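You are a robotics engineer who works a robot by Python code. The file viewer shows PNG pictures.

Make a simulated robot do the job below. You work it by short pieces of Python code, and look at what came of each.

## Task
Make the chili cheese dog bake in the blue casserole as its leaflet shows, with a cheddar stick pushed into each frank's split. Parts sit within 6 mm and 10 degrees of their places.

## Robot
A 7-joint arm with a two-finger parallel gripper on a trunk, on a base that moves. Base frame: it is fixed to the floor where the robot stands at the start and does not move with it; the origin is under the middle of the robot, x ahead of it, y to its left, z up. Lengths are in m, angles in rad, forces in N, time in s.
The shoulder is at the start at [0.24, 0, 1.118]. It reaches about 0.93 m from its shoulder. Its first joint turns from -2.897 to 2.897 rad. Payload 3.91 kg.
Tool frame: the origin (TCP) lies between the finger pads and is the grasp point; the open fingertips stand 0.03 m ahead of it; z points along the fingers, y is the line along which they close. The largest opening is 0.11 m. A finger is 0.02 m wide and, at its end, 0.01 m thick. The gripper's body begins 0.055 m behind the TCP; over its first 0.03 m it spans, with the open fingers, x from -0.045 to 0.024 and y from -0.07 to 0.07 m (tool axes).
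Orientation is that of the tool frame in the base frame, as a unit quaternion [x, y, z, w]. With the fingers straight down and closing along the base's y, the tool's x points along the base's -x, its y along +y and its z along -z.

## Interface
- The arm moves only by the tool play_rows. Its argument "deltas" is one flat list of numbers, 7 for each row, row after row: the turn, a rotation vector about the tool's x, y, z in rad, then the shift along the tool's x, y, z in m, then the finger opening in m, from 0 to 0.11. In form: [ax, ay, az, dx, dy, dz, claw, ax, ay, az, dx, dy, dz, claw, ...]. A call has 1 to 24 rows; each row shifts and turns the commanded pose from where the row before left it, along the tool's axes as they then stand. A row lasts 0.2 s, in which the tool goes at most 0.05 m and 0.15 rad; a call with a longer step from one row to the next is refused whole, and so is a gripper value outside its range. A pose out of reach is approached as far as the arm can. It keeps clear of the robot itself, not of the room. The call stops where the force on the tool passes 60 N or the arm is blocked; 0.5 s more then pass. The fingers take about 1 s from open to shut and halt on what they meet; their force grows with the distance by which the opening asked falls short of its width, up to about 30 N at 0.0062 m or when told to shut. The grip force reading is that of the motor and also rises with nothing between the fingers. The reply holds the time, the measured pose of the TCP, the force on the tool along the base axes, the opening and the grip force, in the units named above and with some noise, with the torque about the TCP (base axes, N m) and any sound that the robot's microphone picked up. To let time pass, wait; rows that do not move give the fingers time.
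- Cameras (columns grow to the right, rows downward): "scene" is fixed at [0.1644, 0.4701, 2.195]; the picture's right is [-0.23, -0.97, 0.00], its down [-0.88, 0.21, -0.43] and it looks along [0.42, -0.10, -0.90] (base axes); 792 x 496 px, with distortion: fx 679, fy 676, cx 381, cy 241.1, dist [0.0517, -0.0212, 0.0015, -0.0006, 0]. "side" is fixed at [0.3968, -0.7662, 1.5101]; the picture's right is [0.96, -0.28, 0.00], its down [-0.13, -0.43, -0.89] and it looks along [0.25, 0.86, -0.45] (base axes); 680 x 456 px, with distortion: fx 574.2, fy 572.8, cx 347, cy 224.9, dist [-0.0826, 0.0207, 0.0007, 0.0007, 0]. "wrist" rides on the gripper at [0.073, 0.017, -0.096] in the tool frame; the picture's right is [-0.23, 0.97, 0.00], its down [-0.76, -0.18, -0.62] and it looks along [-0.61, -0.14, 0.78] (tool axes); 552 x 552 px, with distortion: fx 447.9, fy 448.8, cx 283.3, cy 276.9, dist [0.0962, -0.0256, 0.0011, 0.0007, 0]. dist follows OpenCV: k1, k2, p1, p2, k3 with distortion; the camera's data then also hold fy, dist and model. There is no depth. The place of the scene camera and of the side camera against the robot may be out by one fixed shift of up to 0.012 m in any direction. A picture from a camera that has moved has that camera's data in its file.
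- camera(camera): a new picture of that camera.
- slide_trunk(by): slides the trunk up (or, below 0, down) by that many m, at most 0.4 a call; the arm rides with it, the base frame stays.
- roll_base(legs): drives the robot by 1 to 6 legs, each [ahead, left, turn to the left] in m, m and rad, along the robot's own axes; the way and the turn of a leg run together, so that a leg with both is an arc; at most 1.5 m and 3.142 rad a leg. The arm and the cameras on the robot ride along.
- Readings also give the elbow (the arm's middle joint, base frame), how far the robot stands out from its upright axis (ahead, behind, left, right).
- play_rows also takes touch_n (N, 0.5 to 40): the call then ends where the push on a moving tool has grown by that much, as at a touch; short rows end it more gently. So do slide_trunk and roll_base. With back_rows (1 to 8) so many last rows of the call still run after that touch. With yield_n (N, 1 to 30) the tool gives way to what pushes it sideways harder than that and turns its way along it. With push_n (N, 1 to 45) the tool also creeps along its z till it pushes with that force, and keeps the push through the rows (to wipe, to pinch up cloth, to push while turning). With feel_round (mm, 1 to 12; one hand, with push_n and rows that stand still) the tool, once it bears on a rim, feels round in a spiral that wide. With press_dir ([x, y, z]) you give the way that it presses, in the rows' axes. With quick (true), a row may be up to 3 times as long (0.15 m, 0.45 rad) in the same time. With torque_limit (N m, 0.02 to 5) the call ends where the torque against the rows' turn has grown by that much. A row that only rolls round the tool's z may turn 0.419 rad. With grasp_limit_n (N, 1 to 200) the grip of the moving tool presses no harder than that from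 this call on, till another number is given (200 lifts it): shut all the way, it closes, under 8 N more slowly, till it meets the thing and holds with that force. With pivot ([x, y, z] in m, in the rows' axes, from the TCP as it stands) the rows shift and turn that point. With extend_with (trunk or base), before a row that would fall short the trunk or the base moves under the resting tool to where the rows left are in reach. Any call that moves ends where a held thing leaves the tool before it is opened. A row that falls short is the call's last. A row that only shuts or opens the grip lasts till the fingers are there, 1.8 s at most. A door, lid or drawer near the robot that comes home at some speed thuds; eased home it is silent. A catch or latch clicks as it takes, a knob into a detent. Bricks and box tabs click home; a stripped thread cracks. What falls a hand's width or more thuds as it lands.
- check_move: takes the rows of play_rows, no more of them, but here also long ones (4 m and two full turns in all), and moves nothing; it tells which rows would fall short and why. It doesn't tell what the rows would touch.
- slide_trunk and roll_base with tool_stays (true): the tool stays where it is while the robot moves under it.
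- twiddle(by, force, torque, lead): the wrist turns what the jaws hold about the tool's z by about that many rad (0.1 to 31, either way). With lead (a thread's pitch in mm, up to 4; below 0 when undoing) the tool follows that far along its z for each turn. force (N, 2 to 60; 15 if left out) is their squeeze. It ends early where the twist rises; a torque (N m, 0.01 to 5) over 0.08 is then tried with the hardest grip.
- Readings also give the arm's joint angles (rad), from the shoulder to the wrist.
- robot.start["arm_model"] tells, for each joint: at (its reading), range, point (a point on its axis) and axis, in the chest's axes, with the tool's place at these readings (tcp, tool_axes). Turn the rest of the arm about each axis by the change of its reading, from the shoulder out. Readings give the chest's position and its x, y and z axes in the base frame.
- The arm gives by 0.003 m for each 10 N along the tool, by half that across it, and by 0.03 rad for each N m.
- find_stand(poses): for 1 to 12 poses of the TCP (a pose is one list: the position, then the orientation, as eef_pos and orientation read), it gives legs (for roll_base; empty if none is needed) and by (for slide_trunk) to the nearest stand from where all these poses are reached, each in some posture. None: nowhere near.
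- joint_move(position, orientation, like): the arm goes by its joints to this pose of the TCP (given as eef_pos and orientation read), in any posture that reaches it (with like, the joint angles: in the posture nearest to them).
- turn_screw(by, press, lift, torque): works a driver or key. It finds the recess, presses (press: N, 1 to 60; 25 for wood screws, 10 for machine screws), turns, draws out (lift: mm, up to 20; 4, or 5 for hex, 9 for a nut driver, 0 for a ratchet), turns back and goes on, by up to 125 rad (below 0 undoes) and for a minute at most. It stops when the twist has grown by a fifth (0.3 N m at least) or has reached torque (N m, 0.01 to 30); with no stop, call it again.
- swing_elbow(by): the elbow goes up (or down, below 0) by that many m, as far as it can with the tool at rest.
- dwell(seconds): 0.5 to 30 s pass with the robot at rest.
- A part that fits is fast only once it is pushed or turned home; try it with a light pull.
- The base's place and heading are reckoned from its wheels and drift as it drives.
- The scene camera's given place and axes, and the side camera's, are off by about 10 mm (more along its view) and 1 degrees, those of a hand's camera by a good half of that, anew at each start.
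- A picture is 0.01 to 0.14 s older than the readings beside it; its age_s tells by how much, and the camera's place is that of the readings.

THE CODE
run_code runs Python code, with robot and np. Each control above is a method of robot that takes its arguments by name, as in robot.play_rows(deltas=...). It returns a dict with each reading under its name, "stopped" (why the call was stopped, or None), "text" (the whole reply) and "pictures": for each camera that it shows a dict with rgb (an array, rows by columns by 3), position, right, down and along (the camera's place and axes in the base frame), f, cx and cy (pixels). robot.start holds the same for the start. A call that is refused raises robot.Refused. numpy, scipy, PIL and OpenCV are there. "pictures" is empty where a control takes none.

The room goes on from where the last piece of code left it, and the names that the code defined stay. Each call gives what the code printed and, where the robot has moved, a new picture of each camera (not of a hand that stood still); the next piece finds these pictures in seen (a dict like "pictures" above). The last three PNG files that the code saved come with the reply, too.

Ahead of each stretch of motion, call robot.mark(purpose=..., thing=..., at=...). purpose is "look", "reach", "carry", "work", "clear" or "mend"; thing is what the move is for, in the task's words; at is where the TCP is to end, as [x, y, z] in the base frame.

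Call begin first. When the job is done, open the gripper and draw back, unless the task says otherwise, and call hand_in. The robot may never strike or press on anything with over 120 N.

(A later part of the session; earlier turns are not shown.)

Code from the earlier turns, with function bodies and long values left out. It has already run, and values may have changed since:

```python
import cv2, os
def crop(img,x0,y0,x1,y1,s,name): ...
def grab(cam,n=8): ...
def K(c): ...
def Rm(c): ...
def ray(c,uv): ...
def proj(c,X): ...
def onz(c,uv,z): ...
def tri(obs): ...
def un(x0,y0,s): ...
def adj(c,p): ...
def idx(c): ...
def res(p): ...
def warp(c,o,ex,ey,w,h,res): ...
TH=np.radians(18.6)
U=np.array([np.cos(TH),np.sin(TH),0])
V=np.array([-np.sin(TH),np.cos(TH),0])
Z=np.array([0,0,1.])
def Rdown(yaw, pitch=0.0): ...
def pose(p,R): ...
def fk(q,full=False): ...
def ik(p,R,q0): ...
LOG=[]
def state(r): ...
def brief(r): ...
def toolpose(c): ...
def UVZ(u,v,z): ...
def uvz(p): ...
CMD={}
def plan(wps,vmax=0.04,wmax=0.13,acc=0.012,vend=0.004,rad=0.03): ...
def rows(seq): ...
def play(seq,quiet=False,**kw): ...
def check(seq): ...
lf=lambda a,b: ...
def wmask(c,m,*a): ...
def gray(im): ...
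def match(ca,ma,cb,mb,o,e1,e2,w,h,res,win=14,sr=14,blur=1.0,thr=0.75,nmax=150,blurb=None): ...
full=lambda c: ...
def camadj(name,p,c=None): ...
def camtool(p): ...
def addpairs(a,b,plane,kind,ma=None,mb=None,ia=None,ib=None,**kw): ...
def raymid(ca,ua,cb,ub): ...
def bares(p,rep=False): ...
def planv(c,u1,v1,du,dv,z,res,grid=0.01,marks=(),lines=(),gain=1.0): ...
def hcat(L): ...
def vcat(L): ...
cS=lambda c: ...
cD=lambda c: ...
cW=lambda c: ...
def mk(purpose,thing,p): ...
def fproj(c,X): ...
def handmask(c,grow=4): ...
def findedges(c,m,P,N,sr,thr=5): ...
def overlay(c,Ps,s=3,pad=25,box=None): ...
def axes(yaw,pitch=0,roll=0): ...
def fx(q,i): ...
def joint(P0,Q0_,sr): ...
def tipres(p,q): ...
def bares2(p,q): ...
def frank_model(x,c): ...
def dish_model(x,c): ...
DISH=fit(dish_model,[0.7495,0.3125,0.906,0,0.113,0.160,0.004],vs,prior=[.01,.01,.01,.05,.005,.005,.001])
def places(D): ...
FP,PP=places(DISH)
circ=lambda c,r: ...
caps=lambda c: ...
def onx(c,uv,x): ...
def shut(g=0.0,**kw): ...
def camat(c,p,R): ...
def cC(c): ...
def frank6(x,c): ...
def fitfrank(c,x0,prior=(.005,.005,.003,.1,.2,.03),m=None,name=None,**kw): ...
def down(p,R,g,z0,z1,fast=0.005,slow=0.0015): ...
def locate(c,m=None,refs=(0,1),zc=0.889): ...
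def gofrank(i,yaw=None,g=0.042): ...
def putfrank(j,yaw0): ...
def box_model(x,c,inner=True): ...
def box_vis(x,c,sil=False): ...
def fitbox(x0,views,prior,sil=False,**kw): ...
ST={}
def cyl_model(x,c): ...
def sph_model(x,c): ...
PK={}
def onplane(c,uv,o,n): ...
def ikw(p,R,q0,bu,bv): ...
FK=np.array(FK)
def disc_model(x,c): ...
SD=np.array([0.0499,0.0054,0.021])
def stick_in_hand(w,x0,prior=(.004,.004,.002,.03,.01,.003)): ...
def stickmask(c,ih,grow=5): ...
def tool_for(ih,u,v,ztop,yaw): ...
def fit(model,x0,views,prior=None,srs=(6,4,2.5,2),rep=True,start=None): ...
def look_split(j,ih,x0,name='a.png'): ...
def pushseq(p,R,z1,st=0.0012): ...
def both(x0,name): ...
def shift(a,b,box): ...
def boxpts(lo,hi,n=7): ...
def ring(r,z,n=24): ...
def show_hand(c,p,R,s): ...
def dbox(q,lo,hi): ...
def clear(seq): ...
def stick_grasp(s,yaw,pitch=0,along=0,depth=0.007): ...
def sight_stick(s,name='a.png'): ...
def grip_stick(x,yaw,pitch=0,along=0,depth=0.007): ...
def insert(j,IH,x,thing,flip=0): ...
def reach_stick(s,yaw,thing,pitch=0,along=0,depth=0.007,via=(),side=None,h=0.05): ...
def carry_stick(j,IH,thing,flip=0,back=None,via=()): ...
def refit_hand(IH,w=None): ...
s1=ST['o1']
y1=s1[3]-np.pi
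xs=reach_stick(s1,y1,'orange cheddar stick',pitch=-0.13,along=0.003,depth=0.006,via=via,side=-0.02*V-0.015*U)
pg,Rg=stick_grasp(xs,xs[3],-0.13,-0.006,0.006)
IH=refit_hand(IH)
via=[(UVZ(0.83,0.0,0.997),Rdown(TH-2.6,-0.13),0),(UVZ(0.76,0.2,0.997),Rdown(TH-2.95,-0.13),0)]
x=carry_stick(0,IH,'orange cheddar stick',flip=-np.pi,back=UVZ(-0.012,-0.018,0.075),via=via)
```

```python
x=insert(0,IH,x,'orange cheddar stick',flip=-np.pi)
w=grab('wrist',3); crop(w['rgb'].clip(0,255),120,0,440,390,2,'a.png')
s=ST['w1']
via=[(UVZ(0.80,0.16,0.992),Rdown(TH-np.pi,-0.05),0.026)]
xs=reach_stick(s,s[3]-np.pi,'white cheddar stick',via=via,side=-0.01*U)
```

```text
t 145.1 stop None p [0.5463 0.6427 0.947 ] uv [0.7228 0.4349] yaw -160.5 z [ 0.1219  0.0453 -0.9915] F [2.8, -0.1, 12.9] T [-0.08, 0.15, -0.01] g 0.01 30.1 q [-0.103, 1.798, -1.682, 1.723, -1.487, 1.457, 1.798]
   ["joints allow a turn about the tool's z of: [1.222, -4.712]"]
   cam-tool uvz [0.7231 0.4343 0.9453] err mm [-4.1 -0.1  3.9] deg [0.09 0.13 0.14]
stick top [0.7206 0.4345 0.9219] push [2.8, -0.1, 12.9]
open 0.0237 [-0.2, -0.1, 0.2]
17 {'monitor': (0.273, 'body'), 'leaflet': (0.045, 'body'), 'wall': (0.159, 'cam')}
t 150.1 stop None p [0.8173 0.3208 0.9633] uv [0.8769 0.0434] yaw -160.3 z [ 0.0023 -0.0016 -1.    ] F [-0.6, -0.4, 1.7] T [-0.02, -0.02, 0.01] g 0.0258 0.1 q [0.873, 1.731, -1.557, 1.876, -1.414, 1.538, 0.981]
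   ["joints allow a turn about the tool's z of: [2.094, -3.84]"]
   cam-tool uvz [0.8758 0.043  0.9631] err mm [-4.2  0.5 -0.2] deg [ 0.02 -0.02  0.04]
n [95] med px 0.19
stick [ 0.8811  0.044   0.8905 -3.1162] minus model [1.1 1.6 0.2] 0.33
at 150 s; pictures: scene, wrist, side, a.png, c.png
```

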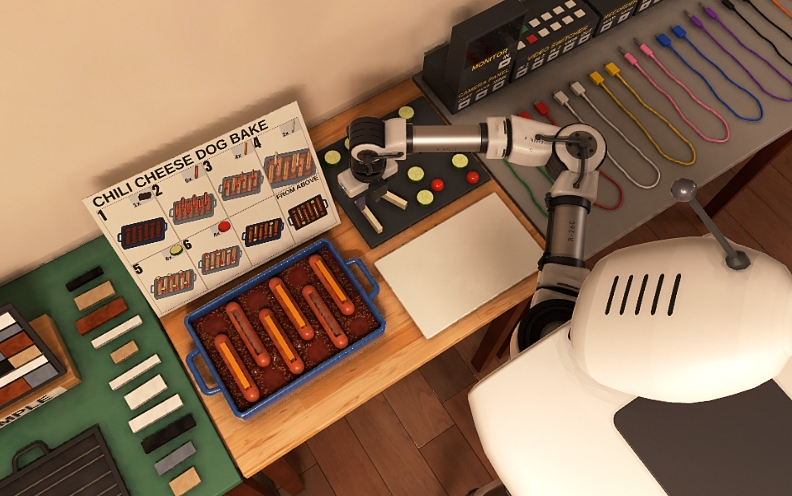

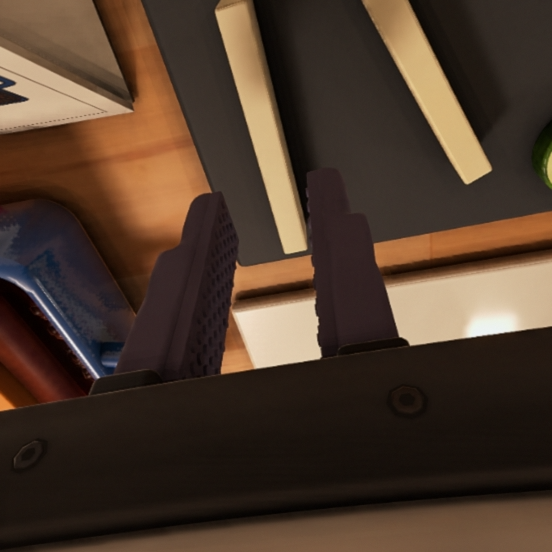

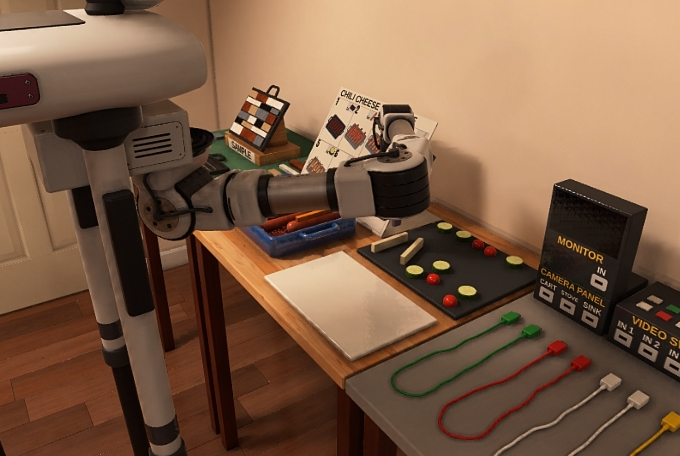

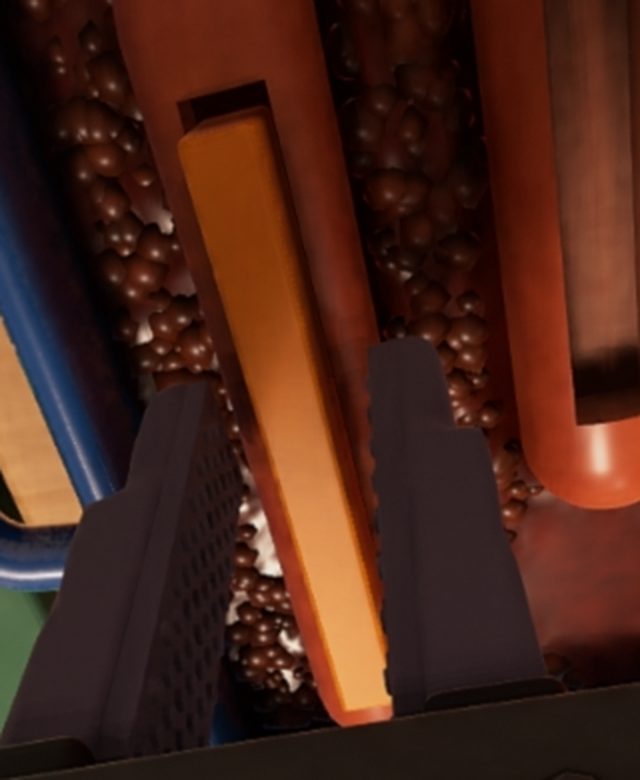

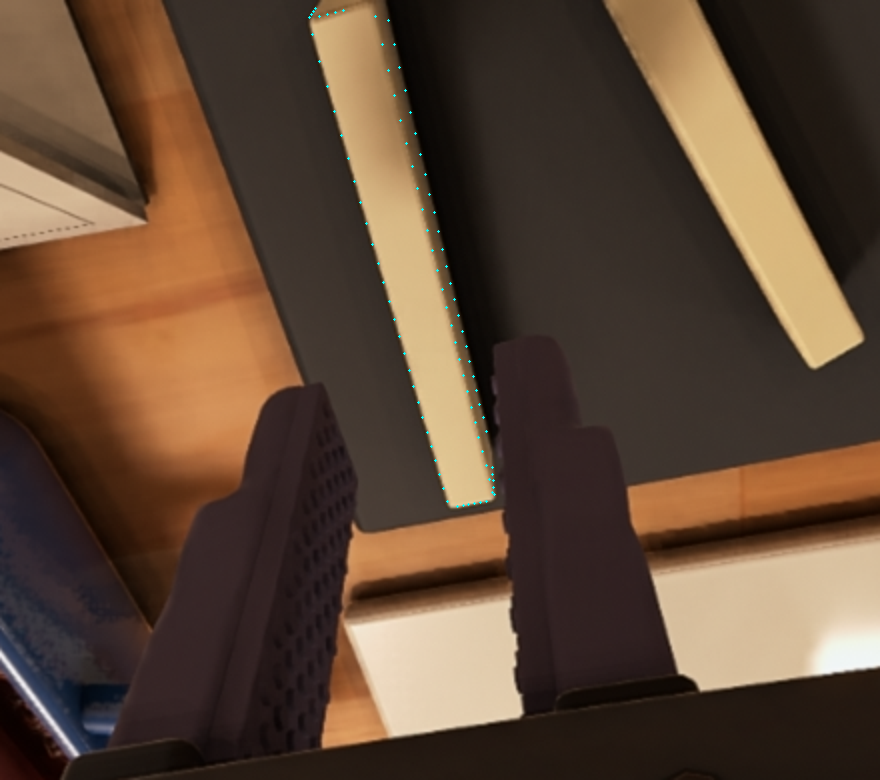

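```python
IH=grip_stick(xs,xs[3],0,-0.002,0.0065); IH=refit_hand(IH)
OFF=np.array([0.0016,0.0014])
x=carry_stick(1,IH,'white cheddar stick',flip=-np.pi,back=UVZ(-0.015,0,0.08),via=[(UVZ(0.80,0.12,0.997),Rdown(TH-np.pi+0.02),0)])
```

```text
grip 0.0096 29.4 [-1.0, 0.8, -0.6]
n [64] med px 0.33
in hand [-0.0017 -0.0002  0.0233] [ 0.8813  0.0443  0.8907 -3.1152  0.0001  0.0001]
in hand [-0.0017 -0.0002  0.0232] fit [-0.      0.0002 -0.      0.0003]
17 {'monitor': (0.274, 'body'), 'leaflet': (0.047, 'body'), 'wall': (0.157, 'cam')}
t 156.3 stop None p [0.6078 0.6124 0.9602] uv [0.7714 0.3865] yaw -160.3 z [ 0.0023 -0.0016 -1.    ] F [0.7, 0.2, -0.2] T [0.01, 0.0, -0.01] g 0.0096 30.2 q [0.047, 1.785, -1.642, 1.679, -1.365, 1.48, 1.593]
   ["joints allow a turn about the tool's z of: [1.571, -4.538]"]
   cam-tool uvz [0.7712 0.3846 0.959 ] err mm [-2.9 -1.2 -2.7] deg [-0.17 -0.05  0.37]
n [24] med px 0.12
frank [ 0.772   0.3861  0.9016  0.0136 -0.0025 -0.0001] minus stick mm [-0.34  0.09] deg -0.01
at 156 s; pictures: scene, wrist, side, a.png
```

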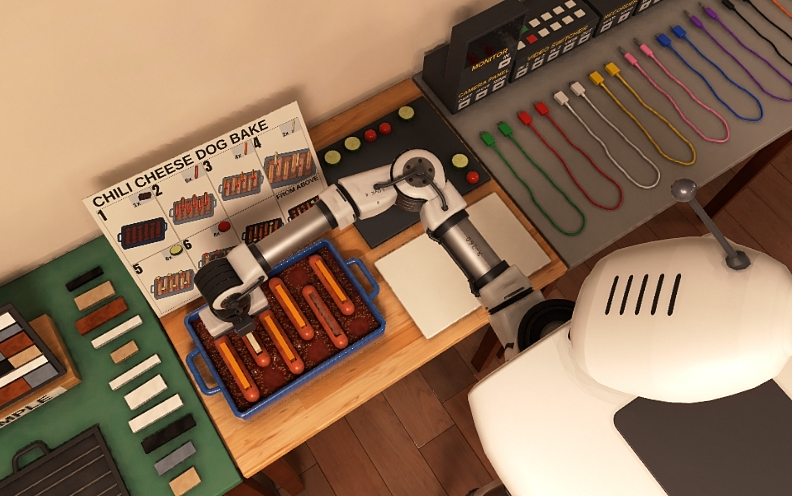

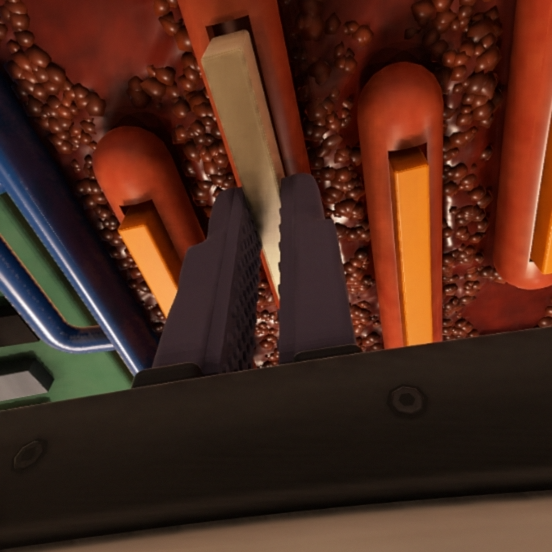

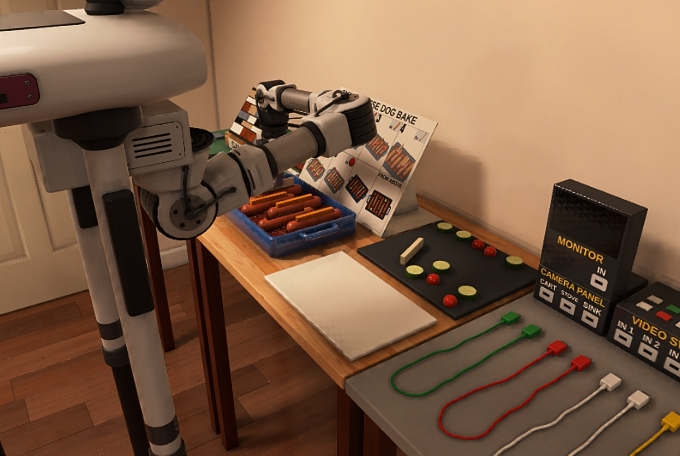

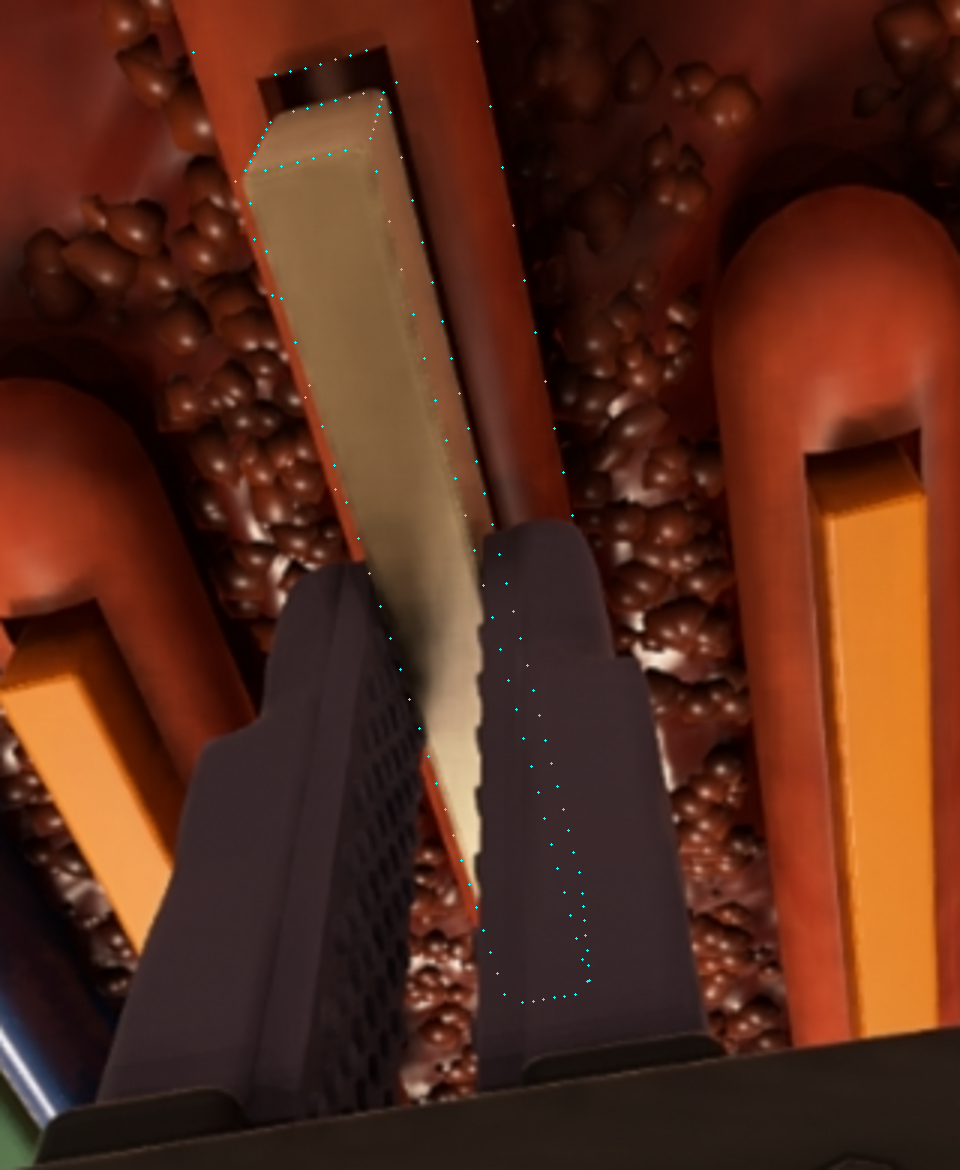

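```python
x=insert(1,IH,x,'white cheddar stick',flip=-np.pi)
w=grab('wrist',3); crop(w['rgb'].clip(0,255),120,0,440,390,2,'b.png')
s=ST['w2']
xs=reach_stick(s,s[3]-np.pi,'white cheddar stick',via=[(UVZ(0.80,0.12,0.992),Rdown(TH-np.pi+0.25),0.026)],side=-0.01*U)
assert np.abs(xs[:2]-s[:2]).max()<0.005
IH=grip_stick(xs,xs[3],0,-0.002,0.0065); IH=refit_hand(IH)
x=carry_stick(4,IH,'white cheddar stick',flip=-np.pi,back=UVZ(-0.012,0,0.082))
```

```text
t 158.6 stop None p [0.6065 0.613  0.9467] uv [0.7703 0.3875] yaw -160.3 z [ 0.  0. -1.] F [0.7, -0.9, 12.4] T [-0.07, 0.12, 0.04] g 0.0096 30.1 q [0.044, 1.766, -1.662, 1.679, -1.384, 1.463, 1.595]
   ["joints allow a turn about the tool's z of: [1.571, -4.538]"]
   cam-tool uvz [0.7703 0.3862 0.9462] err mm [-3.4  0.3  5.1] deg [-0.    0.09  0.33]
stick top [0.7686 0.3864 0.9231] push [0.7, -0.9, 12.4]
open 0.0239 [0.5, -0.4, -0.7]
17 {'monitor': (0.216, 'body'), 'leaflet': (0.066, 'cam'), 'wall': (0.137, 'cam')}
t 163.5 stop None p [0.8528 0.2703 0.9642] uv [ 0.8945 -0.0158] yaw -136.1 z [ 0.0026 -0.0011 -1.    ] F [-0.5, -0.6, 0.1] T [-0.03, -0.01, -0.02] g 0.0262 0.1 q [0.96, 1.691, -1.538, 1.819, -1.449, 1.573, 0.417]
   ["joints allow a turn about the tool's z of: [2.618, -3.316]"]
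   cam-tool uvz [ 0.8943 -0.0154  0.9624] err mm [-2.1  1.1 -0.9] deg [ 0.03 -0.11 -0.01]
n [103] med px 0.18
stick [ 0.8961 -0.0162  0.8909 -2.6933] minus model [-0.2  0.2  0.6] 0.36
grip 0.0102 30.6 [-0.1, -0.1, -0.2]
n [64] med px 0.3
in hand [-0.0021 -0.0002  0.0233] [ 0.8959 -0.0161  0.8911 -2.6942  0.0005 -0.    ]
in hand [-0.0021 -0.0002  0.0232] fit [-0.      0.0001 -0.     -0.0003]
15 {'monitor': (0.217, 'body'), 'leaflet': (0.068, 'cam'), 'wall': (0.137, 'cam')}
t 169.4 stop None p [0.6067 0.4613 0.9618] uv [0.7221 0.2437] yaw -160.89 z [ 0.002   0.0003 -1.    ] F [0.2, -0.1, -0.7] T [0.0, -0.01, 0.01] g 0.0102 30.1 q [0.464, 1.827, -1.567, 2.155, -1.354, 1.433, 1.669]
   ["joints allow a turn about the tool's z of: [1.396, -4.712]"]
   cam-tool uvz [0.7218 0.243  0.9611] err mm [-3.3  0.9 -0.6] deg [ 0.04 -0.09  0.06]
n [30] med px 0.13
frank [ 0.7235  0.2413  0.9015  0.014   0.0016 -0.    ] minus stick mm [ 0.42 -1.04] deg 0.33
at 169 s; pictures: scene, wrist, side, b.png, c.png, a.png
```

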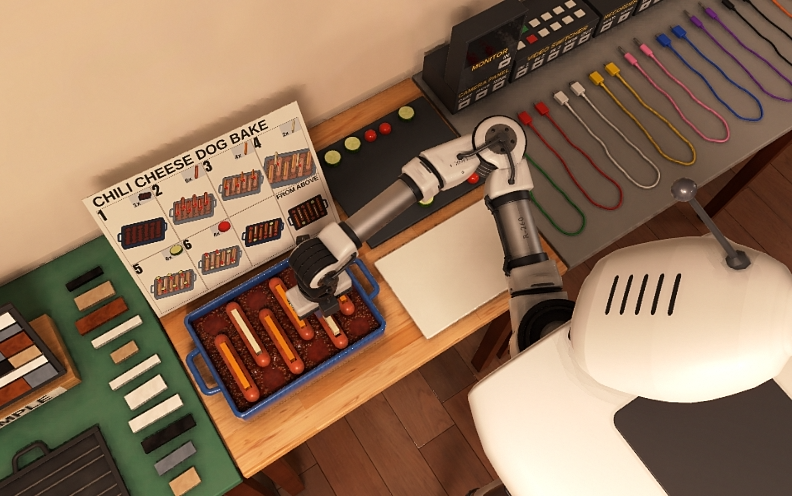

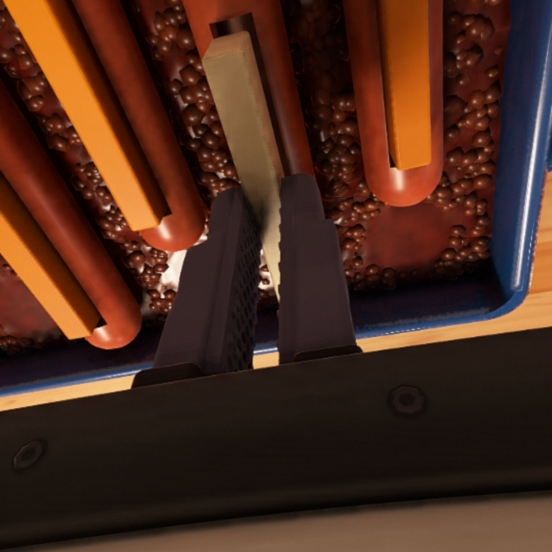

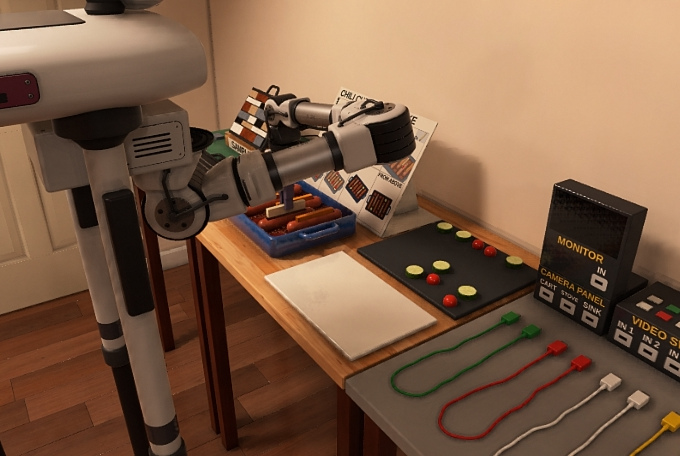

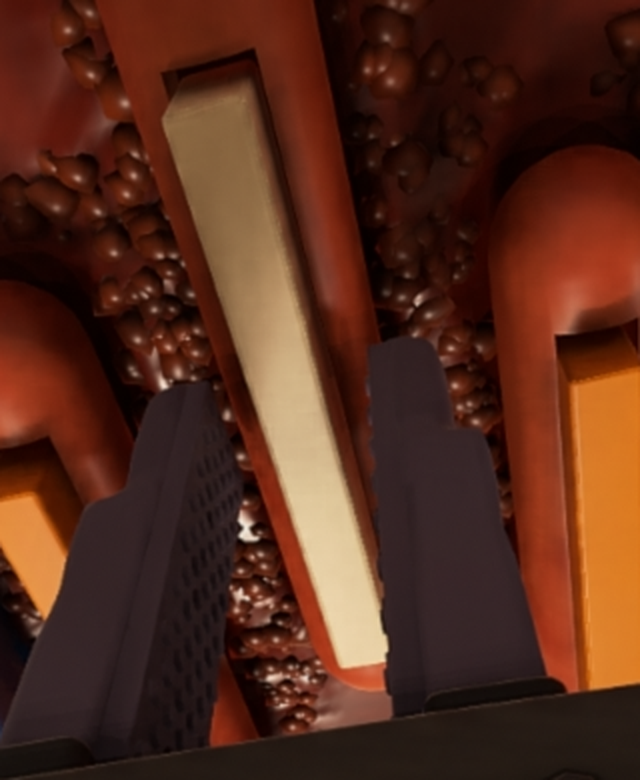

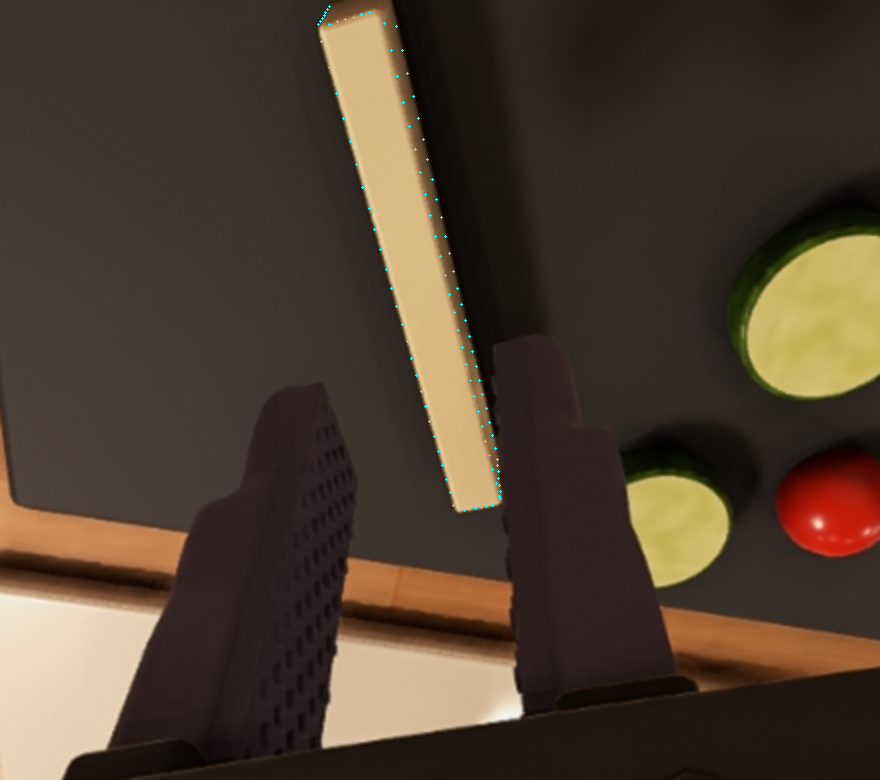

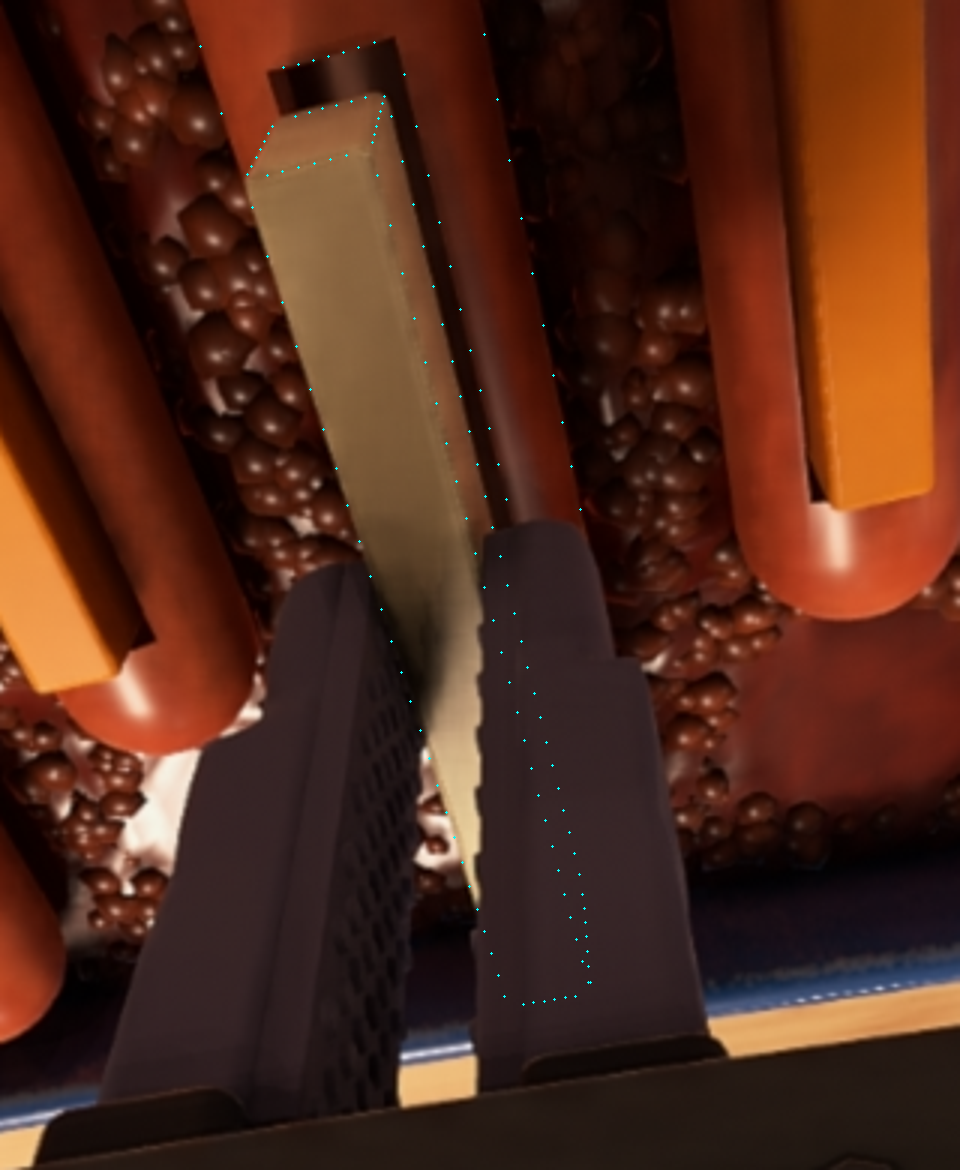

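```python
x=insert(4,IH,x+np.array([0.0008,0,0,0,0,0]),'white cheddar stick',flip=-np.pi)
w=grab('wrist',3); crop(w['rgb'].clip(0,255),120,0,440,390,2,'b.png')
def round_grasp(q,ztip,yaw,pitch=0):
    R=Rdown(TH+yaw,pitch); return UVZ(q[0],q[1],ztip)-0.03*R[:,2],R
def sight_disc(q,name='c.png',z=0.8816,pz=0.0015):
    w=grab('wrist',4); c=cC(w); y=fit(disc_model,[q[0],q[1],z,0.0175],[(c,handmask(w))],prior=[.005,.005,pz,.0001],srs=(12,8,5,3,2))
    print('slice',y,'minus model',np.round((y[:3]-[q[0],q[1],z])*1e3,1)); overlay(c,[disc_model(y,c)[0][fit.E[0][0]]],s=2,box=(60,0,500,390)).save(name); return y
def reach_round(q,ztip,yaw,g,thing,pitch=0,via=(),side=None,h=0.035):
    pg,Rg=round_grasp(q,ztip,yaw,pitch); hv=pg-h*Rg[:,2]; mk('reach',thing,pg)
    up=CMD['p'].copy(); up[2]=0.99; mid=hv+0.035*Z+(0 if side is None else side)
    seq=plan([(up,CMD['R'],CMD['g'])]+list(via)+[(mid,Rg,g),(hv,Rg,g)],rad=0.035); cl=clear(seq+[(pg,Rg)]); print(len(seq),cl); assert min(v[0] for v in cl.values())>0.012
    r=play(seq+[seq[-1]]); assert not r['stopped']
reach_round(PK['p5'],0.875,-np.pi,0.05,'cucumber slice')
y=sight_disc(PK['p5'])
SX=grab('scene',12)
planv(cS(SX),0.88,0.49,0.26,0.36,0.915,0.0003,0.02,gain=1.2).save('a.png')
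```

```text
n [27] med px 0.14
frank [ 0.7236  0.2408  0.9016  0.0182 -0.0016 -0.0001] minus stick mm [-0.67 -0.52] deg 0.35
t 172.3 stop None p [0.6075 0.4595 0.9468] uv [0.7223 0.2417] yaw -160.42 z [ 0.0016  0.0023 -1.    ] F [1.0, -0.9, 12.2] T [-0.15, 0.07, -0.02] g 0.0102 29.8 q [0.461, 1.81, -1.604, 2.159, -1.389, 1.412, 1.662]
   ["joints allow a turn about the tool's z of: [1.396, -4.538]"]
   cam-tool uvz [0.7235 0.2418 0.946 ] err mm [-2.2  1.   4.8] deg [ 0.11 -0.04  0.18]
stick top [0.7214 0.242  0.9228] push [1.0, -0.9, 12.2]
open 0.0239 [-0.1, 0.4, -0.2]
16 {'monitor': (0.132, 'body'), 'leaflet': (0.087, 'cam'), 'wall': (0.133, 'cam')}
t 176.8 stop None p [0.8885 0.1953 0.941 ] uv [ 0.9044 -0.0983] yaw -161.47 z [ 0.0006 -0.0039 -1.    ] F [-0.5, -0.5, -0.1] T [-0.01, 0.0, 0.0] g 0.0498 0.1 q [1.079, 1.696, -1.602, 1.742, -1.457, 1.522, 0.658]
   ["joints allow a turn about the tool's z of: [2.443, -3.665]"]
   cam-tool uvz [ 0.9036 -0.0999  0.9393] err mm [-3.1  0.8 -0.7] deg [-0.23 -0.01 -0.02]
n [40] med px 0.05
slice [ 0.9073 -0.0999  0.8823  0.0175] minus model [0.6 0.8 0.7]
at 177 s; pictures: scene, wrist, side, b.png, c.png, a.png
```

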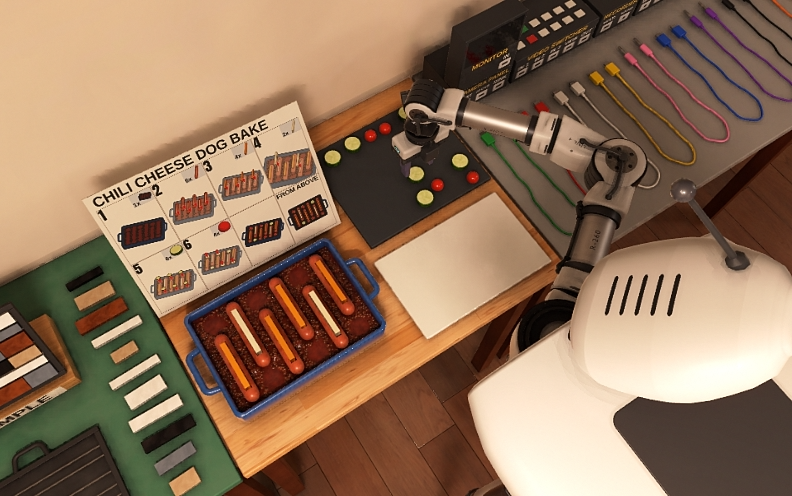

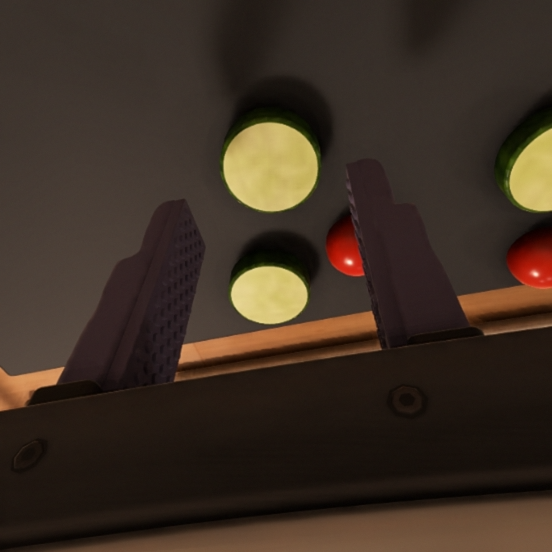

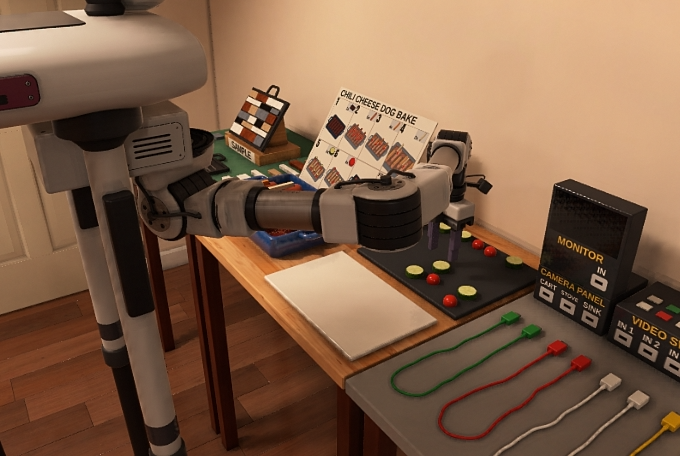

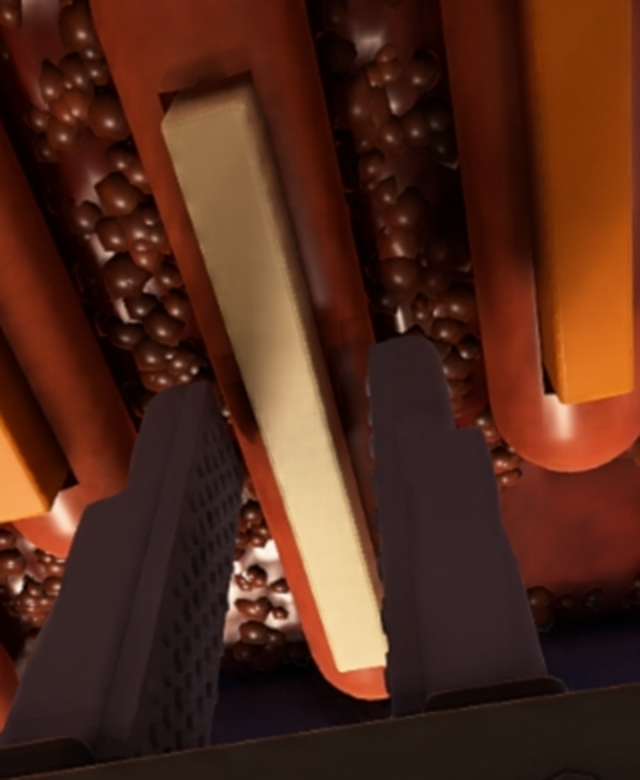

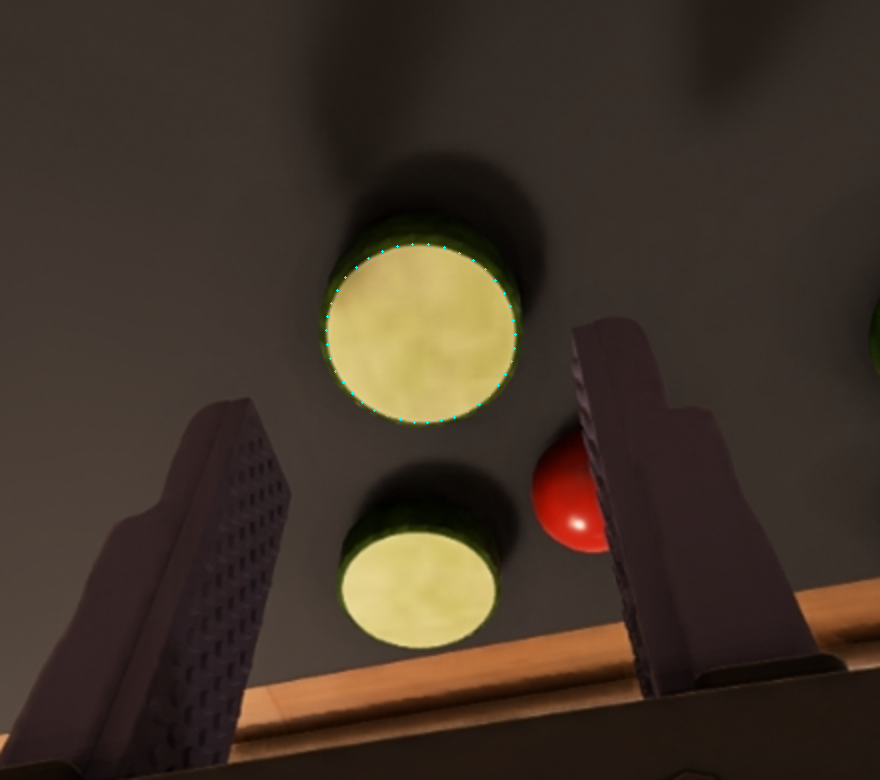

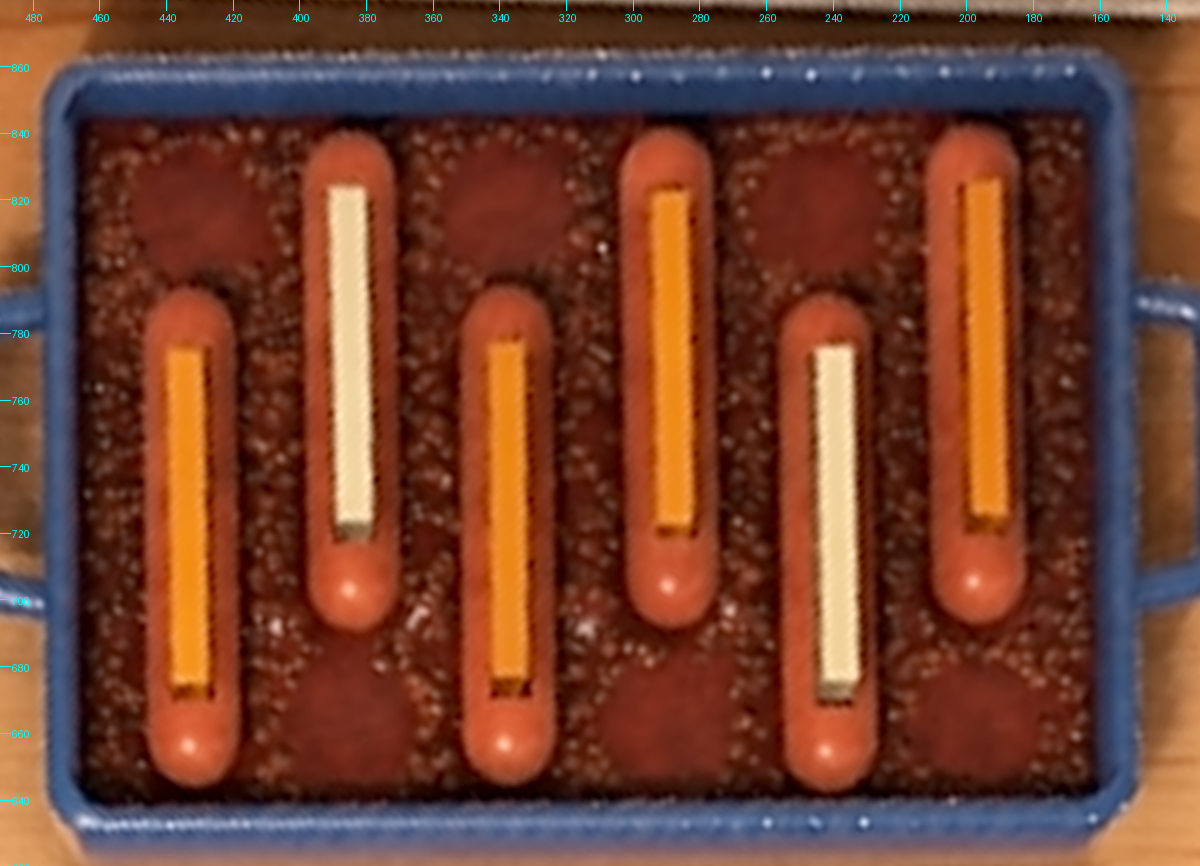

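```python
def frank_sil(x,c): P,T=frank6(x,c); return P[62:],T[62:]
def top_model(x,c):
    u,v,z,yaw=x; a,b,w=axes(yaw).T; o=UVZ(u,v,z); t=np.linspace(-.95,.95,20); t2=np.linspace(-.6,.6,5); P=[];T=[]
    for sg in(-1,1): P+=[o+np.outer(t*SD[0],a)+sg*b*SD[1],o+np.outer(t2*SD[1],b)+sg*a*SD[0]]; T+=[np.tile(a,(20,1)),np.tile(b,(5,1))]
    return np.vstack(P),np.vstack(T)
def survey(S):
    c=cS(S); F=[];T=[]
    for j in range(6):
        f=fit(frank_sil,FK[j]*[1,1,1,1,0,0],[(c,None)],prior=[.004,.004,1e-4,.05,1e-4,1e-4],rep=False,srs=(4,2)); F.append(f)
        t=fit(top_model,[f[0],f[1],0.923,f[3]],[(c,None)],prior=[.004,.004,1e-4,.05],rep=False,srs=(3,2)); T.append(t)
        print(j+1,'frank off mm',np.round((f[:2]-FP[j])*1e3,1),'deg',round(np.degrees(f[3]-DISH[3]),1),'| stick off',np.round((t[:2]-FP[j])*1e3,1),round(np.degrees(t[3]-DISH[3]),1))
    return np.array(F),np.array(T)
FK2,TK2=survey(SX)
def heldmask(c,r,z0,z1,grow=4):
    t=np.linspace(0,2*np.pi,24); o=CMD['p']+0.03*CMD['R'][:,2]; C=np.vstack([o+np.c_[r*np.cos(t),r*np.sin(t),0*t+z] for z in(z0,z1)])
    m=np.zeros((552,552),np.uint8); cv2.fillConvexPoly(m,cv2.convexHull(fproj(c,C).astype(np.int32)),1)
    return ((1-cv2.dilate(m,np.ones((2*grow+1,)*2,np.uint8)))*255).astype(np.uint8)
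def dish_offset(j,held=(0.02,-0.007,0.008),name='a.png',d0=None):
    w=grab('wrist',5); c=cC(w); m=handmask(w)&heldmask(c,*held); js=[k for k in(j-1,j,j+1) if 0<=k<6]
    def mod(d,c):
        L=[frank_sil(FK2[k]+np.r_[d,0,0,0],c) for k in js]; return np.vstack([l[0] for l in L]),np.vstack([l[1] for l in L])
    d=fit(mod,np.r_[OFF,0.0007] if d0 is None else d0,[(c,m)],prior=[.003,.003,.001],srs=(10,7,4,2.5,2)); print('dish seen at offset mm',np.round(d*1e3,1))
    overlay(c,[mod(d,c)[0][fit.E[0][0]]],s=2,box=(0,0,552,390)).save(name); return d,w
def grip_round(y,ztip,yaw,pitch,lim,wr):
    pg,Rg=round_grasp(y,ztip,yaw,pitch)
    r=play(plan([(pg,Rg,CMD['g'])],acc=0.008,vend=0.003),quiet=True); assert not r['stopped']
    r=shut(0.0,quiet=True,grasp_limit_n=lim); print('grip',r['grip_width'],r['gripper_force'],r['force']); assert wr[0]<r['grip_width']<wr[1]
def held_disc(y):
    q=sight_disc(y,'c.png',y[2]); ih=CMD['R'].T@(UVZ(*q[:3])-CMD['p']); print('in hand',ih); return ih
def carry_round(ih,q,zh,yaw,pitch,thing,back=None,via=()):
    R=Rdown(TH+yaw,pitch); ph=UVZ(q[0]+OFF[0],q[1]+OFF[1],zh)-R@ih; mk('carry',thing,ph-0.028*Z)
    up=CMD['p']+(Z*0.08 if back is None else back); hv=ph.copy(); hv[2]=0.992
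    seq=plan([(up,CMD['R'],0)]+list(via)+[(hv,R,0),(ph,R,0)],rad=0.03); cl=clear(seq); print(len(seq),cl); assert min(v[0] for v in cl.values())>0.012
    r=play(seq+[seq[-1]]); assert not r['stopped'] and r['grip_width']>0.02
grip_round(y,y[2]-0.0068,-np.pi,0,8,(0.034,0.040)); ih=held_disc(y)
carry_round(ih,PP[0],0.930,-np.pi+DISH[3],0,'cucumber slice',via=[(UVZ(0.815,0.12,0.992),Rdown(TH-np.pi),0)])
d,w=dish_offset(0)
```

```text
1 frank off mm [0.2 1. ] deg 0.2 | stick off [-0.7  1.4] 0.4
2 frank off mm [-0.5  0. ] deg 0.2 | stick off [-0.6  0.4] 0.9
3 frank off mm [0. 1.] deg -0.1 | stick off [0.6 1.8] 0.1
4 frank off mm [-0.5 -0.5] deg 0.5 | stick off [-2.5  0.4] 0.5
5 frank off mm [-3.  -0.1] deg 0.2 | stick off [-1.3 -0.4] 0.6
6 frank off mm [-0.1  2.6] deg 0.5 | stick off [-0.4  2.8] 0.6
grip 0.0359 7.8 [-0.1, 0.4, 0.1]
n [35] med px 0.08
slice [ 0.9068 -0.0998  0.8821  0.0175] minus model [-0.5  0.1 -0.1]
in hand [-0.0005 -0.0001  0.0233]
21 {'monitor': (0.133, 'body'), 'leaflet': (0.066, 'cam'), 'wall': (0.133, 'cam')}
t 184.6 stop None p [0.6436 0.6757 0.9513] uv [0.8255 0.4351] yaw -161.0 z [ 0.002   0.0003 -1.    ] F [0.1, -0.9, -0.4] T [0.03, 0.0, 0.0] g 0.0359 8.1 q [-0.11, 1.745, -1.686, 1.361, -1.381, 1.497, 1.447]
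   ["joints allow a turn about the tool's z of: [1.571, -4.363]"]
   cam-tool uvz [0.8254 0.4341 0.9509] err mm [-2.8 -0.1 -2.4] deg [-0.   -0.28 -0.12]
n [45] med px 0.57
dish seen at offset mm [1.9 1.5 2.2]
at 185 s; pictures: scene, wrist, side, c.png, a.png
```

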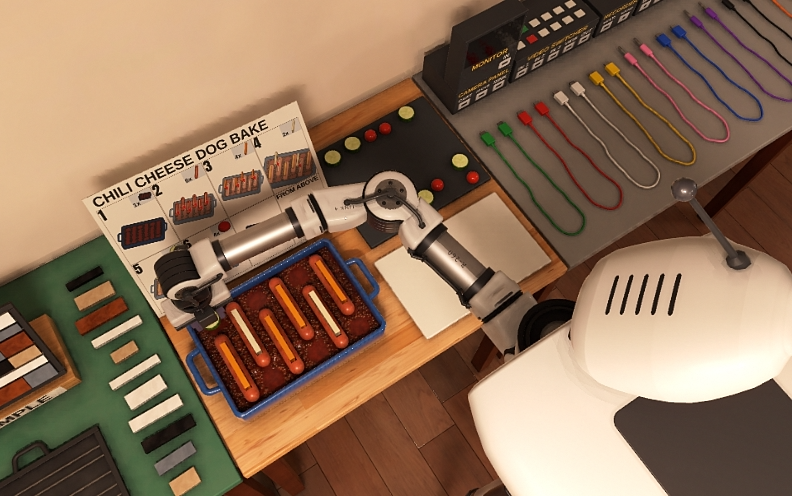

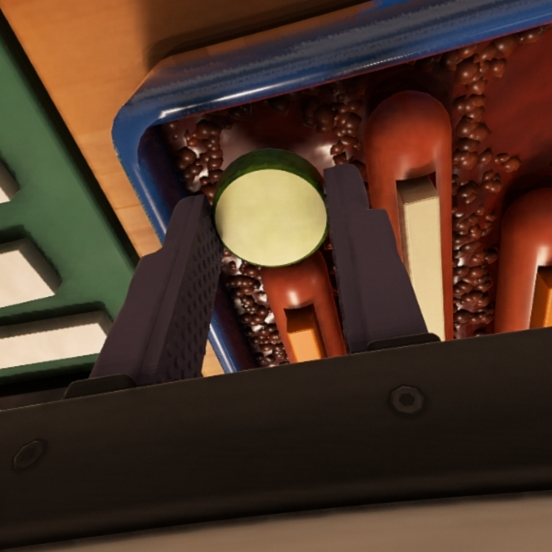

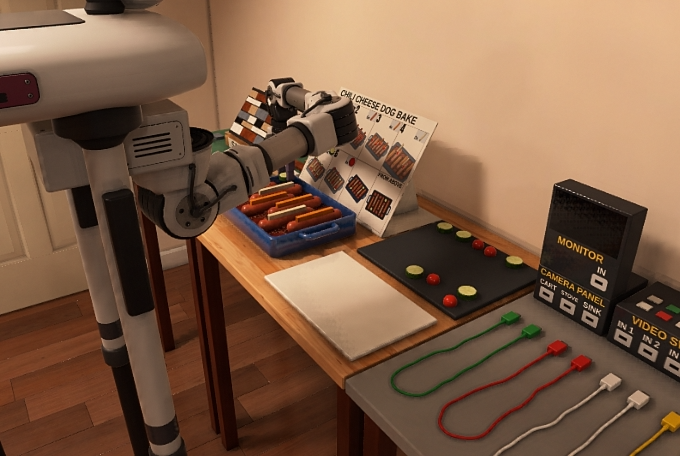

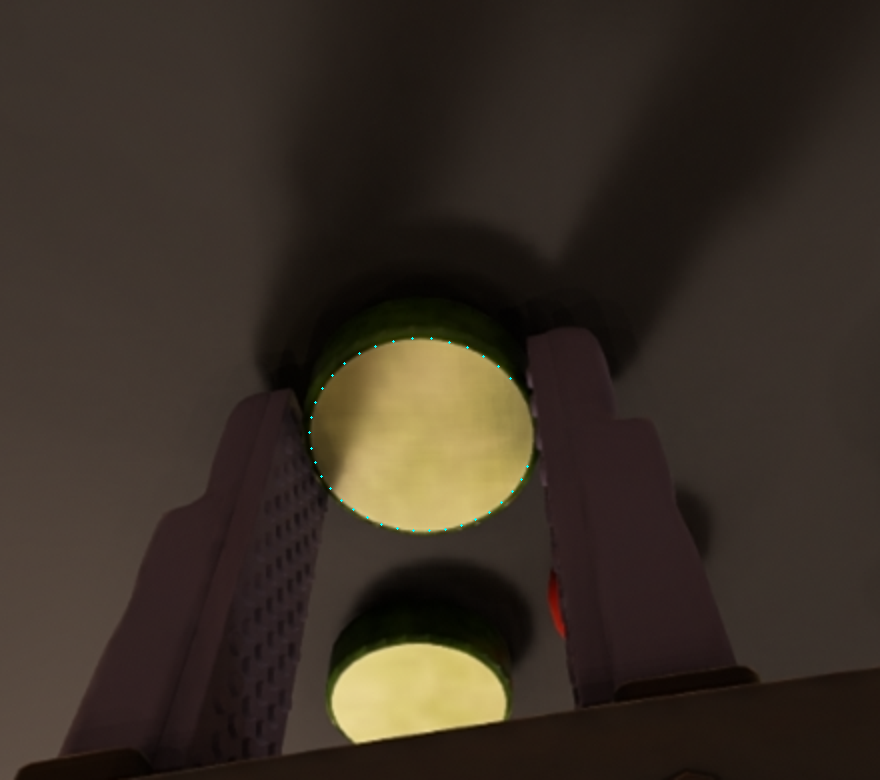

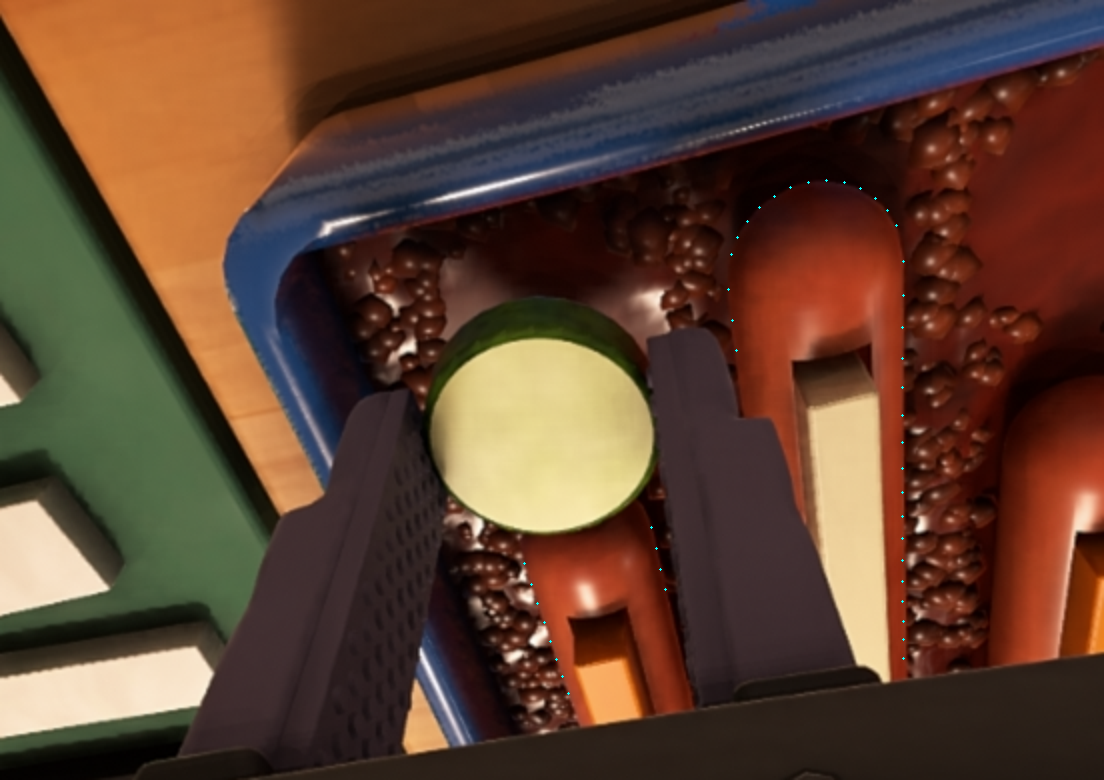

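```python
R=CMD['R']; pt=UVZ(PP[0,0]+d[0],PP[0,1]+d[1],0.9)-R@ih
r=play(down(pt,R,0,0.930,0.918,fast=0.005,slow=0.0012),touch_n=2.5)
zt=(LOG[-1][1][0][2]+r['eef_pos'][2]-0.001)/2; print('touch at',zt)
assert r['stopped']
CMD['p']=np.r_[pt[:2],zt+0.0015]; CMD['R']=R
mk('clear','cucumber slice',CMD['p']+0.05*Z)
r=shut(0.041)
q=sight_disc(PP[0]+d[:2],z=CMD['p'][2]-0.0233); d2,w=dish_offset(0,d0=d); print('slice off its place mm',(q[:2]-d2[:2]-PP[0])*1e3,'top',q[2]-d2[2])
```

```text
t 187.6 stop stopped in row 12: the force on the tool changed by as much as was asked; the commanded pose now lies on the row's line, as far along as the tool got p [0.6435 0.6762 0.9244] uv [0.8256 0.4356] yaw -161.0 z [ 0.002   0.0003 -1.    ] F [0.2, 0.1, 0.3] T [-0.04, 0.03, 0.0] g 0.0359 8.6 q [-0.113, 1.71, -1.714, 1.363, -1.407, 1.461, 1.45]
   ["joints allow a turn about the tool's z of: [1.571, -4.363]", "stopped in row 12: the force on the tool changed by as much as was asked; the commanded pose now lies on the row's line, as far along as the tool got"]
   cam-tool uvz [0.8251 0.4351 0.9233] err mm [-3.4  0.7  5.3] deg [-0.02 -0.23 -0.18]
touch at 0.9233510068788423
t 188.1 stop None p [0.6436 0.6762 0.9244] uv [0.8257 0.4356] yaw -161.0 z [ 0.0043 -0.0013 -1.    ] F [0.1, 0.2, -0.5] T [-0.05, 0.0, -0.03] g 0.0413 0.0 q [-0.113, 1.71, -1.714, 1.363, -1.407, 1.461, 1.45]
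   ['mean force: [0.29, -0.14, -0.34]', "joints allow a turn about the tool's z of: [1.571, -4.363]"]
   cam-tool uvz [0.825  0.435  0.9232] err mm [-3.5  0.6 -1.6] deg [-0.03 -0.23 -0.18]
n [40] med px 0.05
slice [0.8281 0.4345 0.9017 0.0175] minus model [0.1 0.  0.1]
n [44] med px 0.34
dish seen at offset mm [1.9 1.2 1.3]
slice off its place mm [0.1802 0.316 ] top 0.9003690237963444
at 188 s; pictures: scene, wrist, side, c.png, a.png
```

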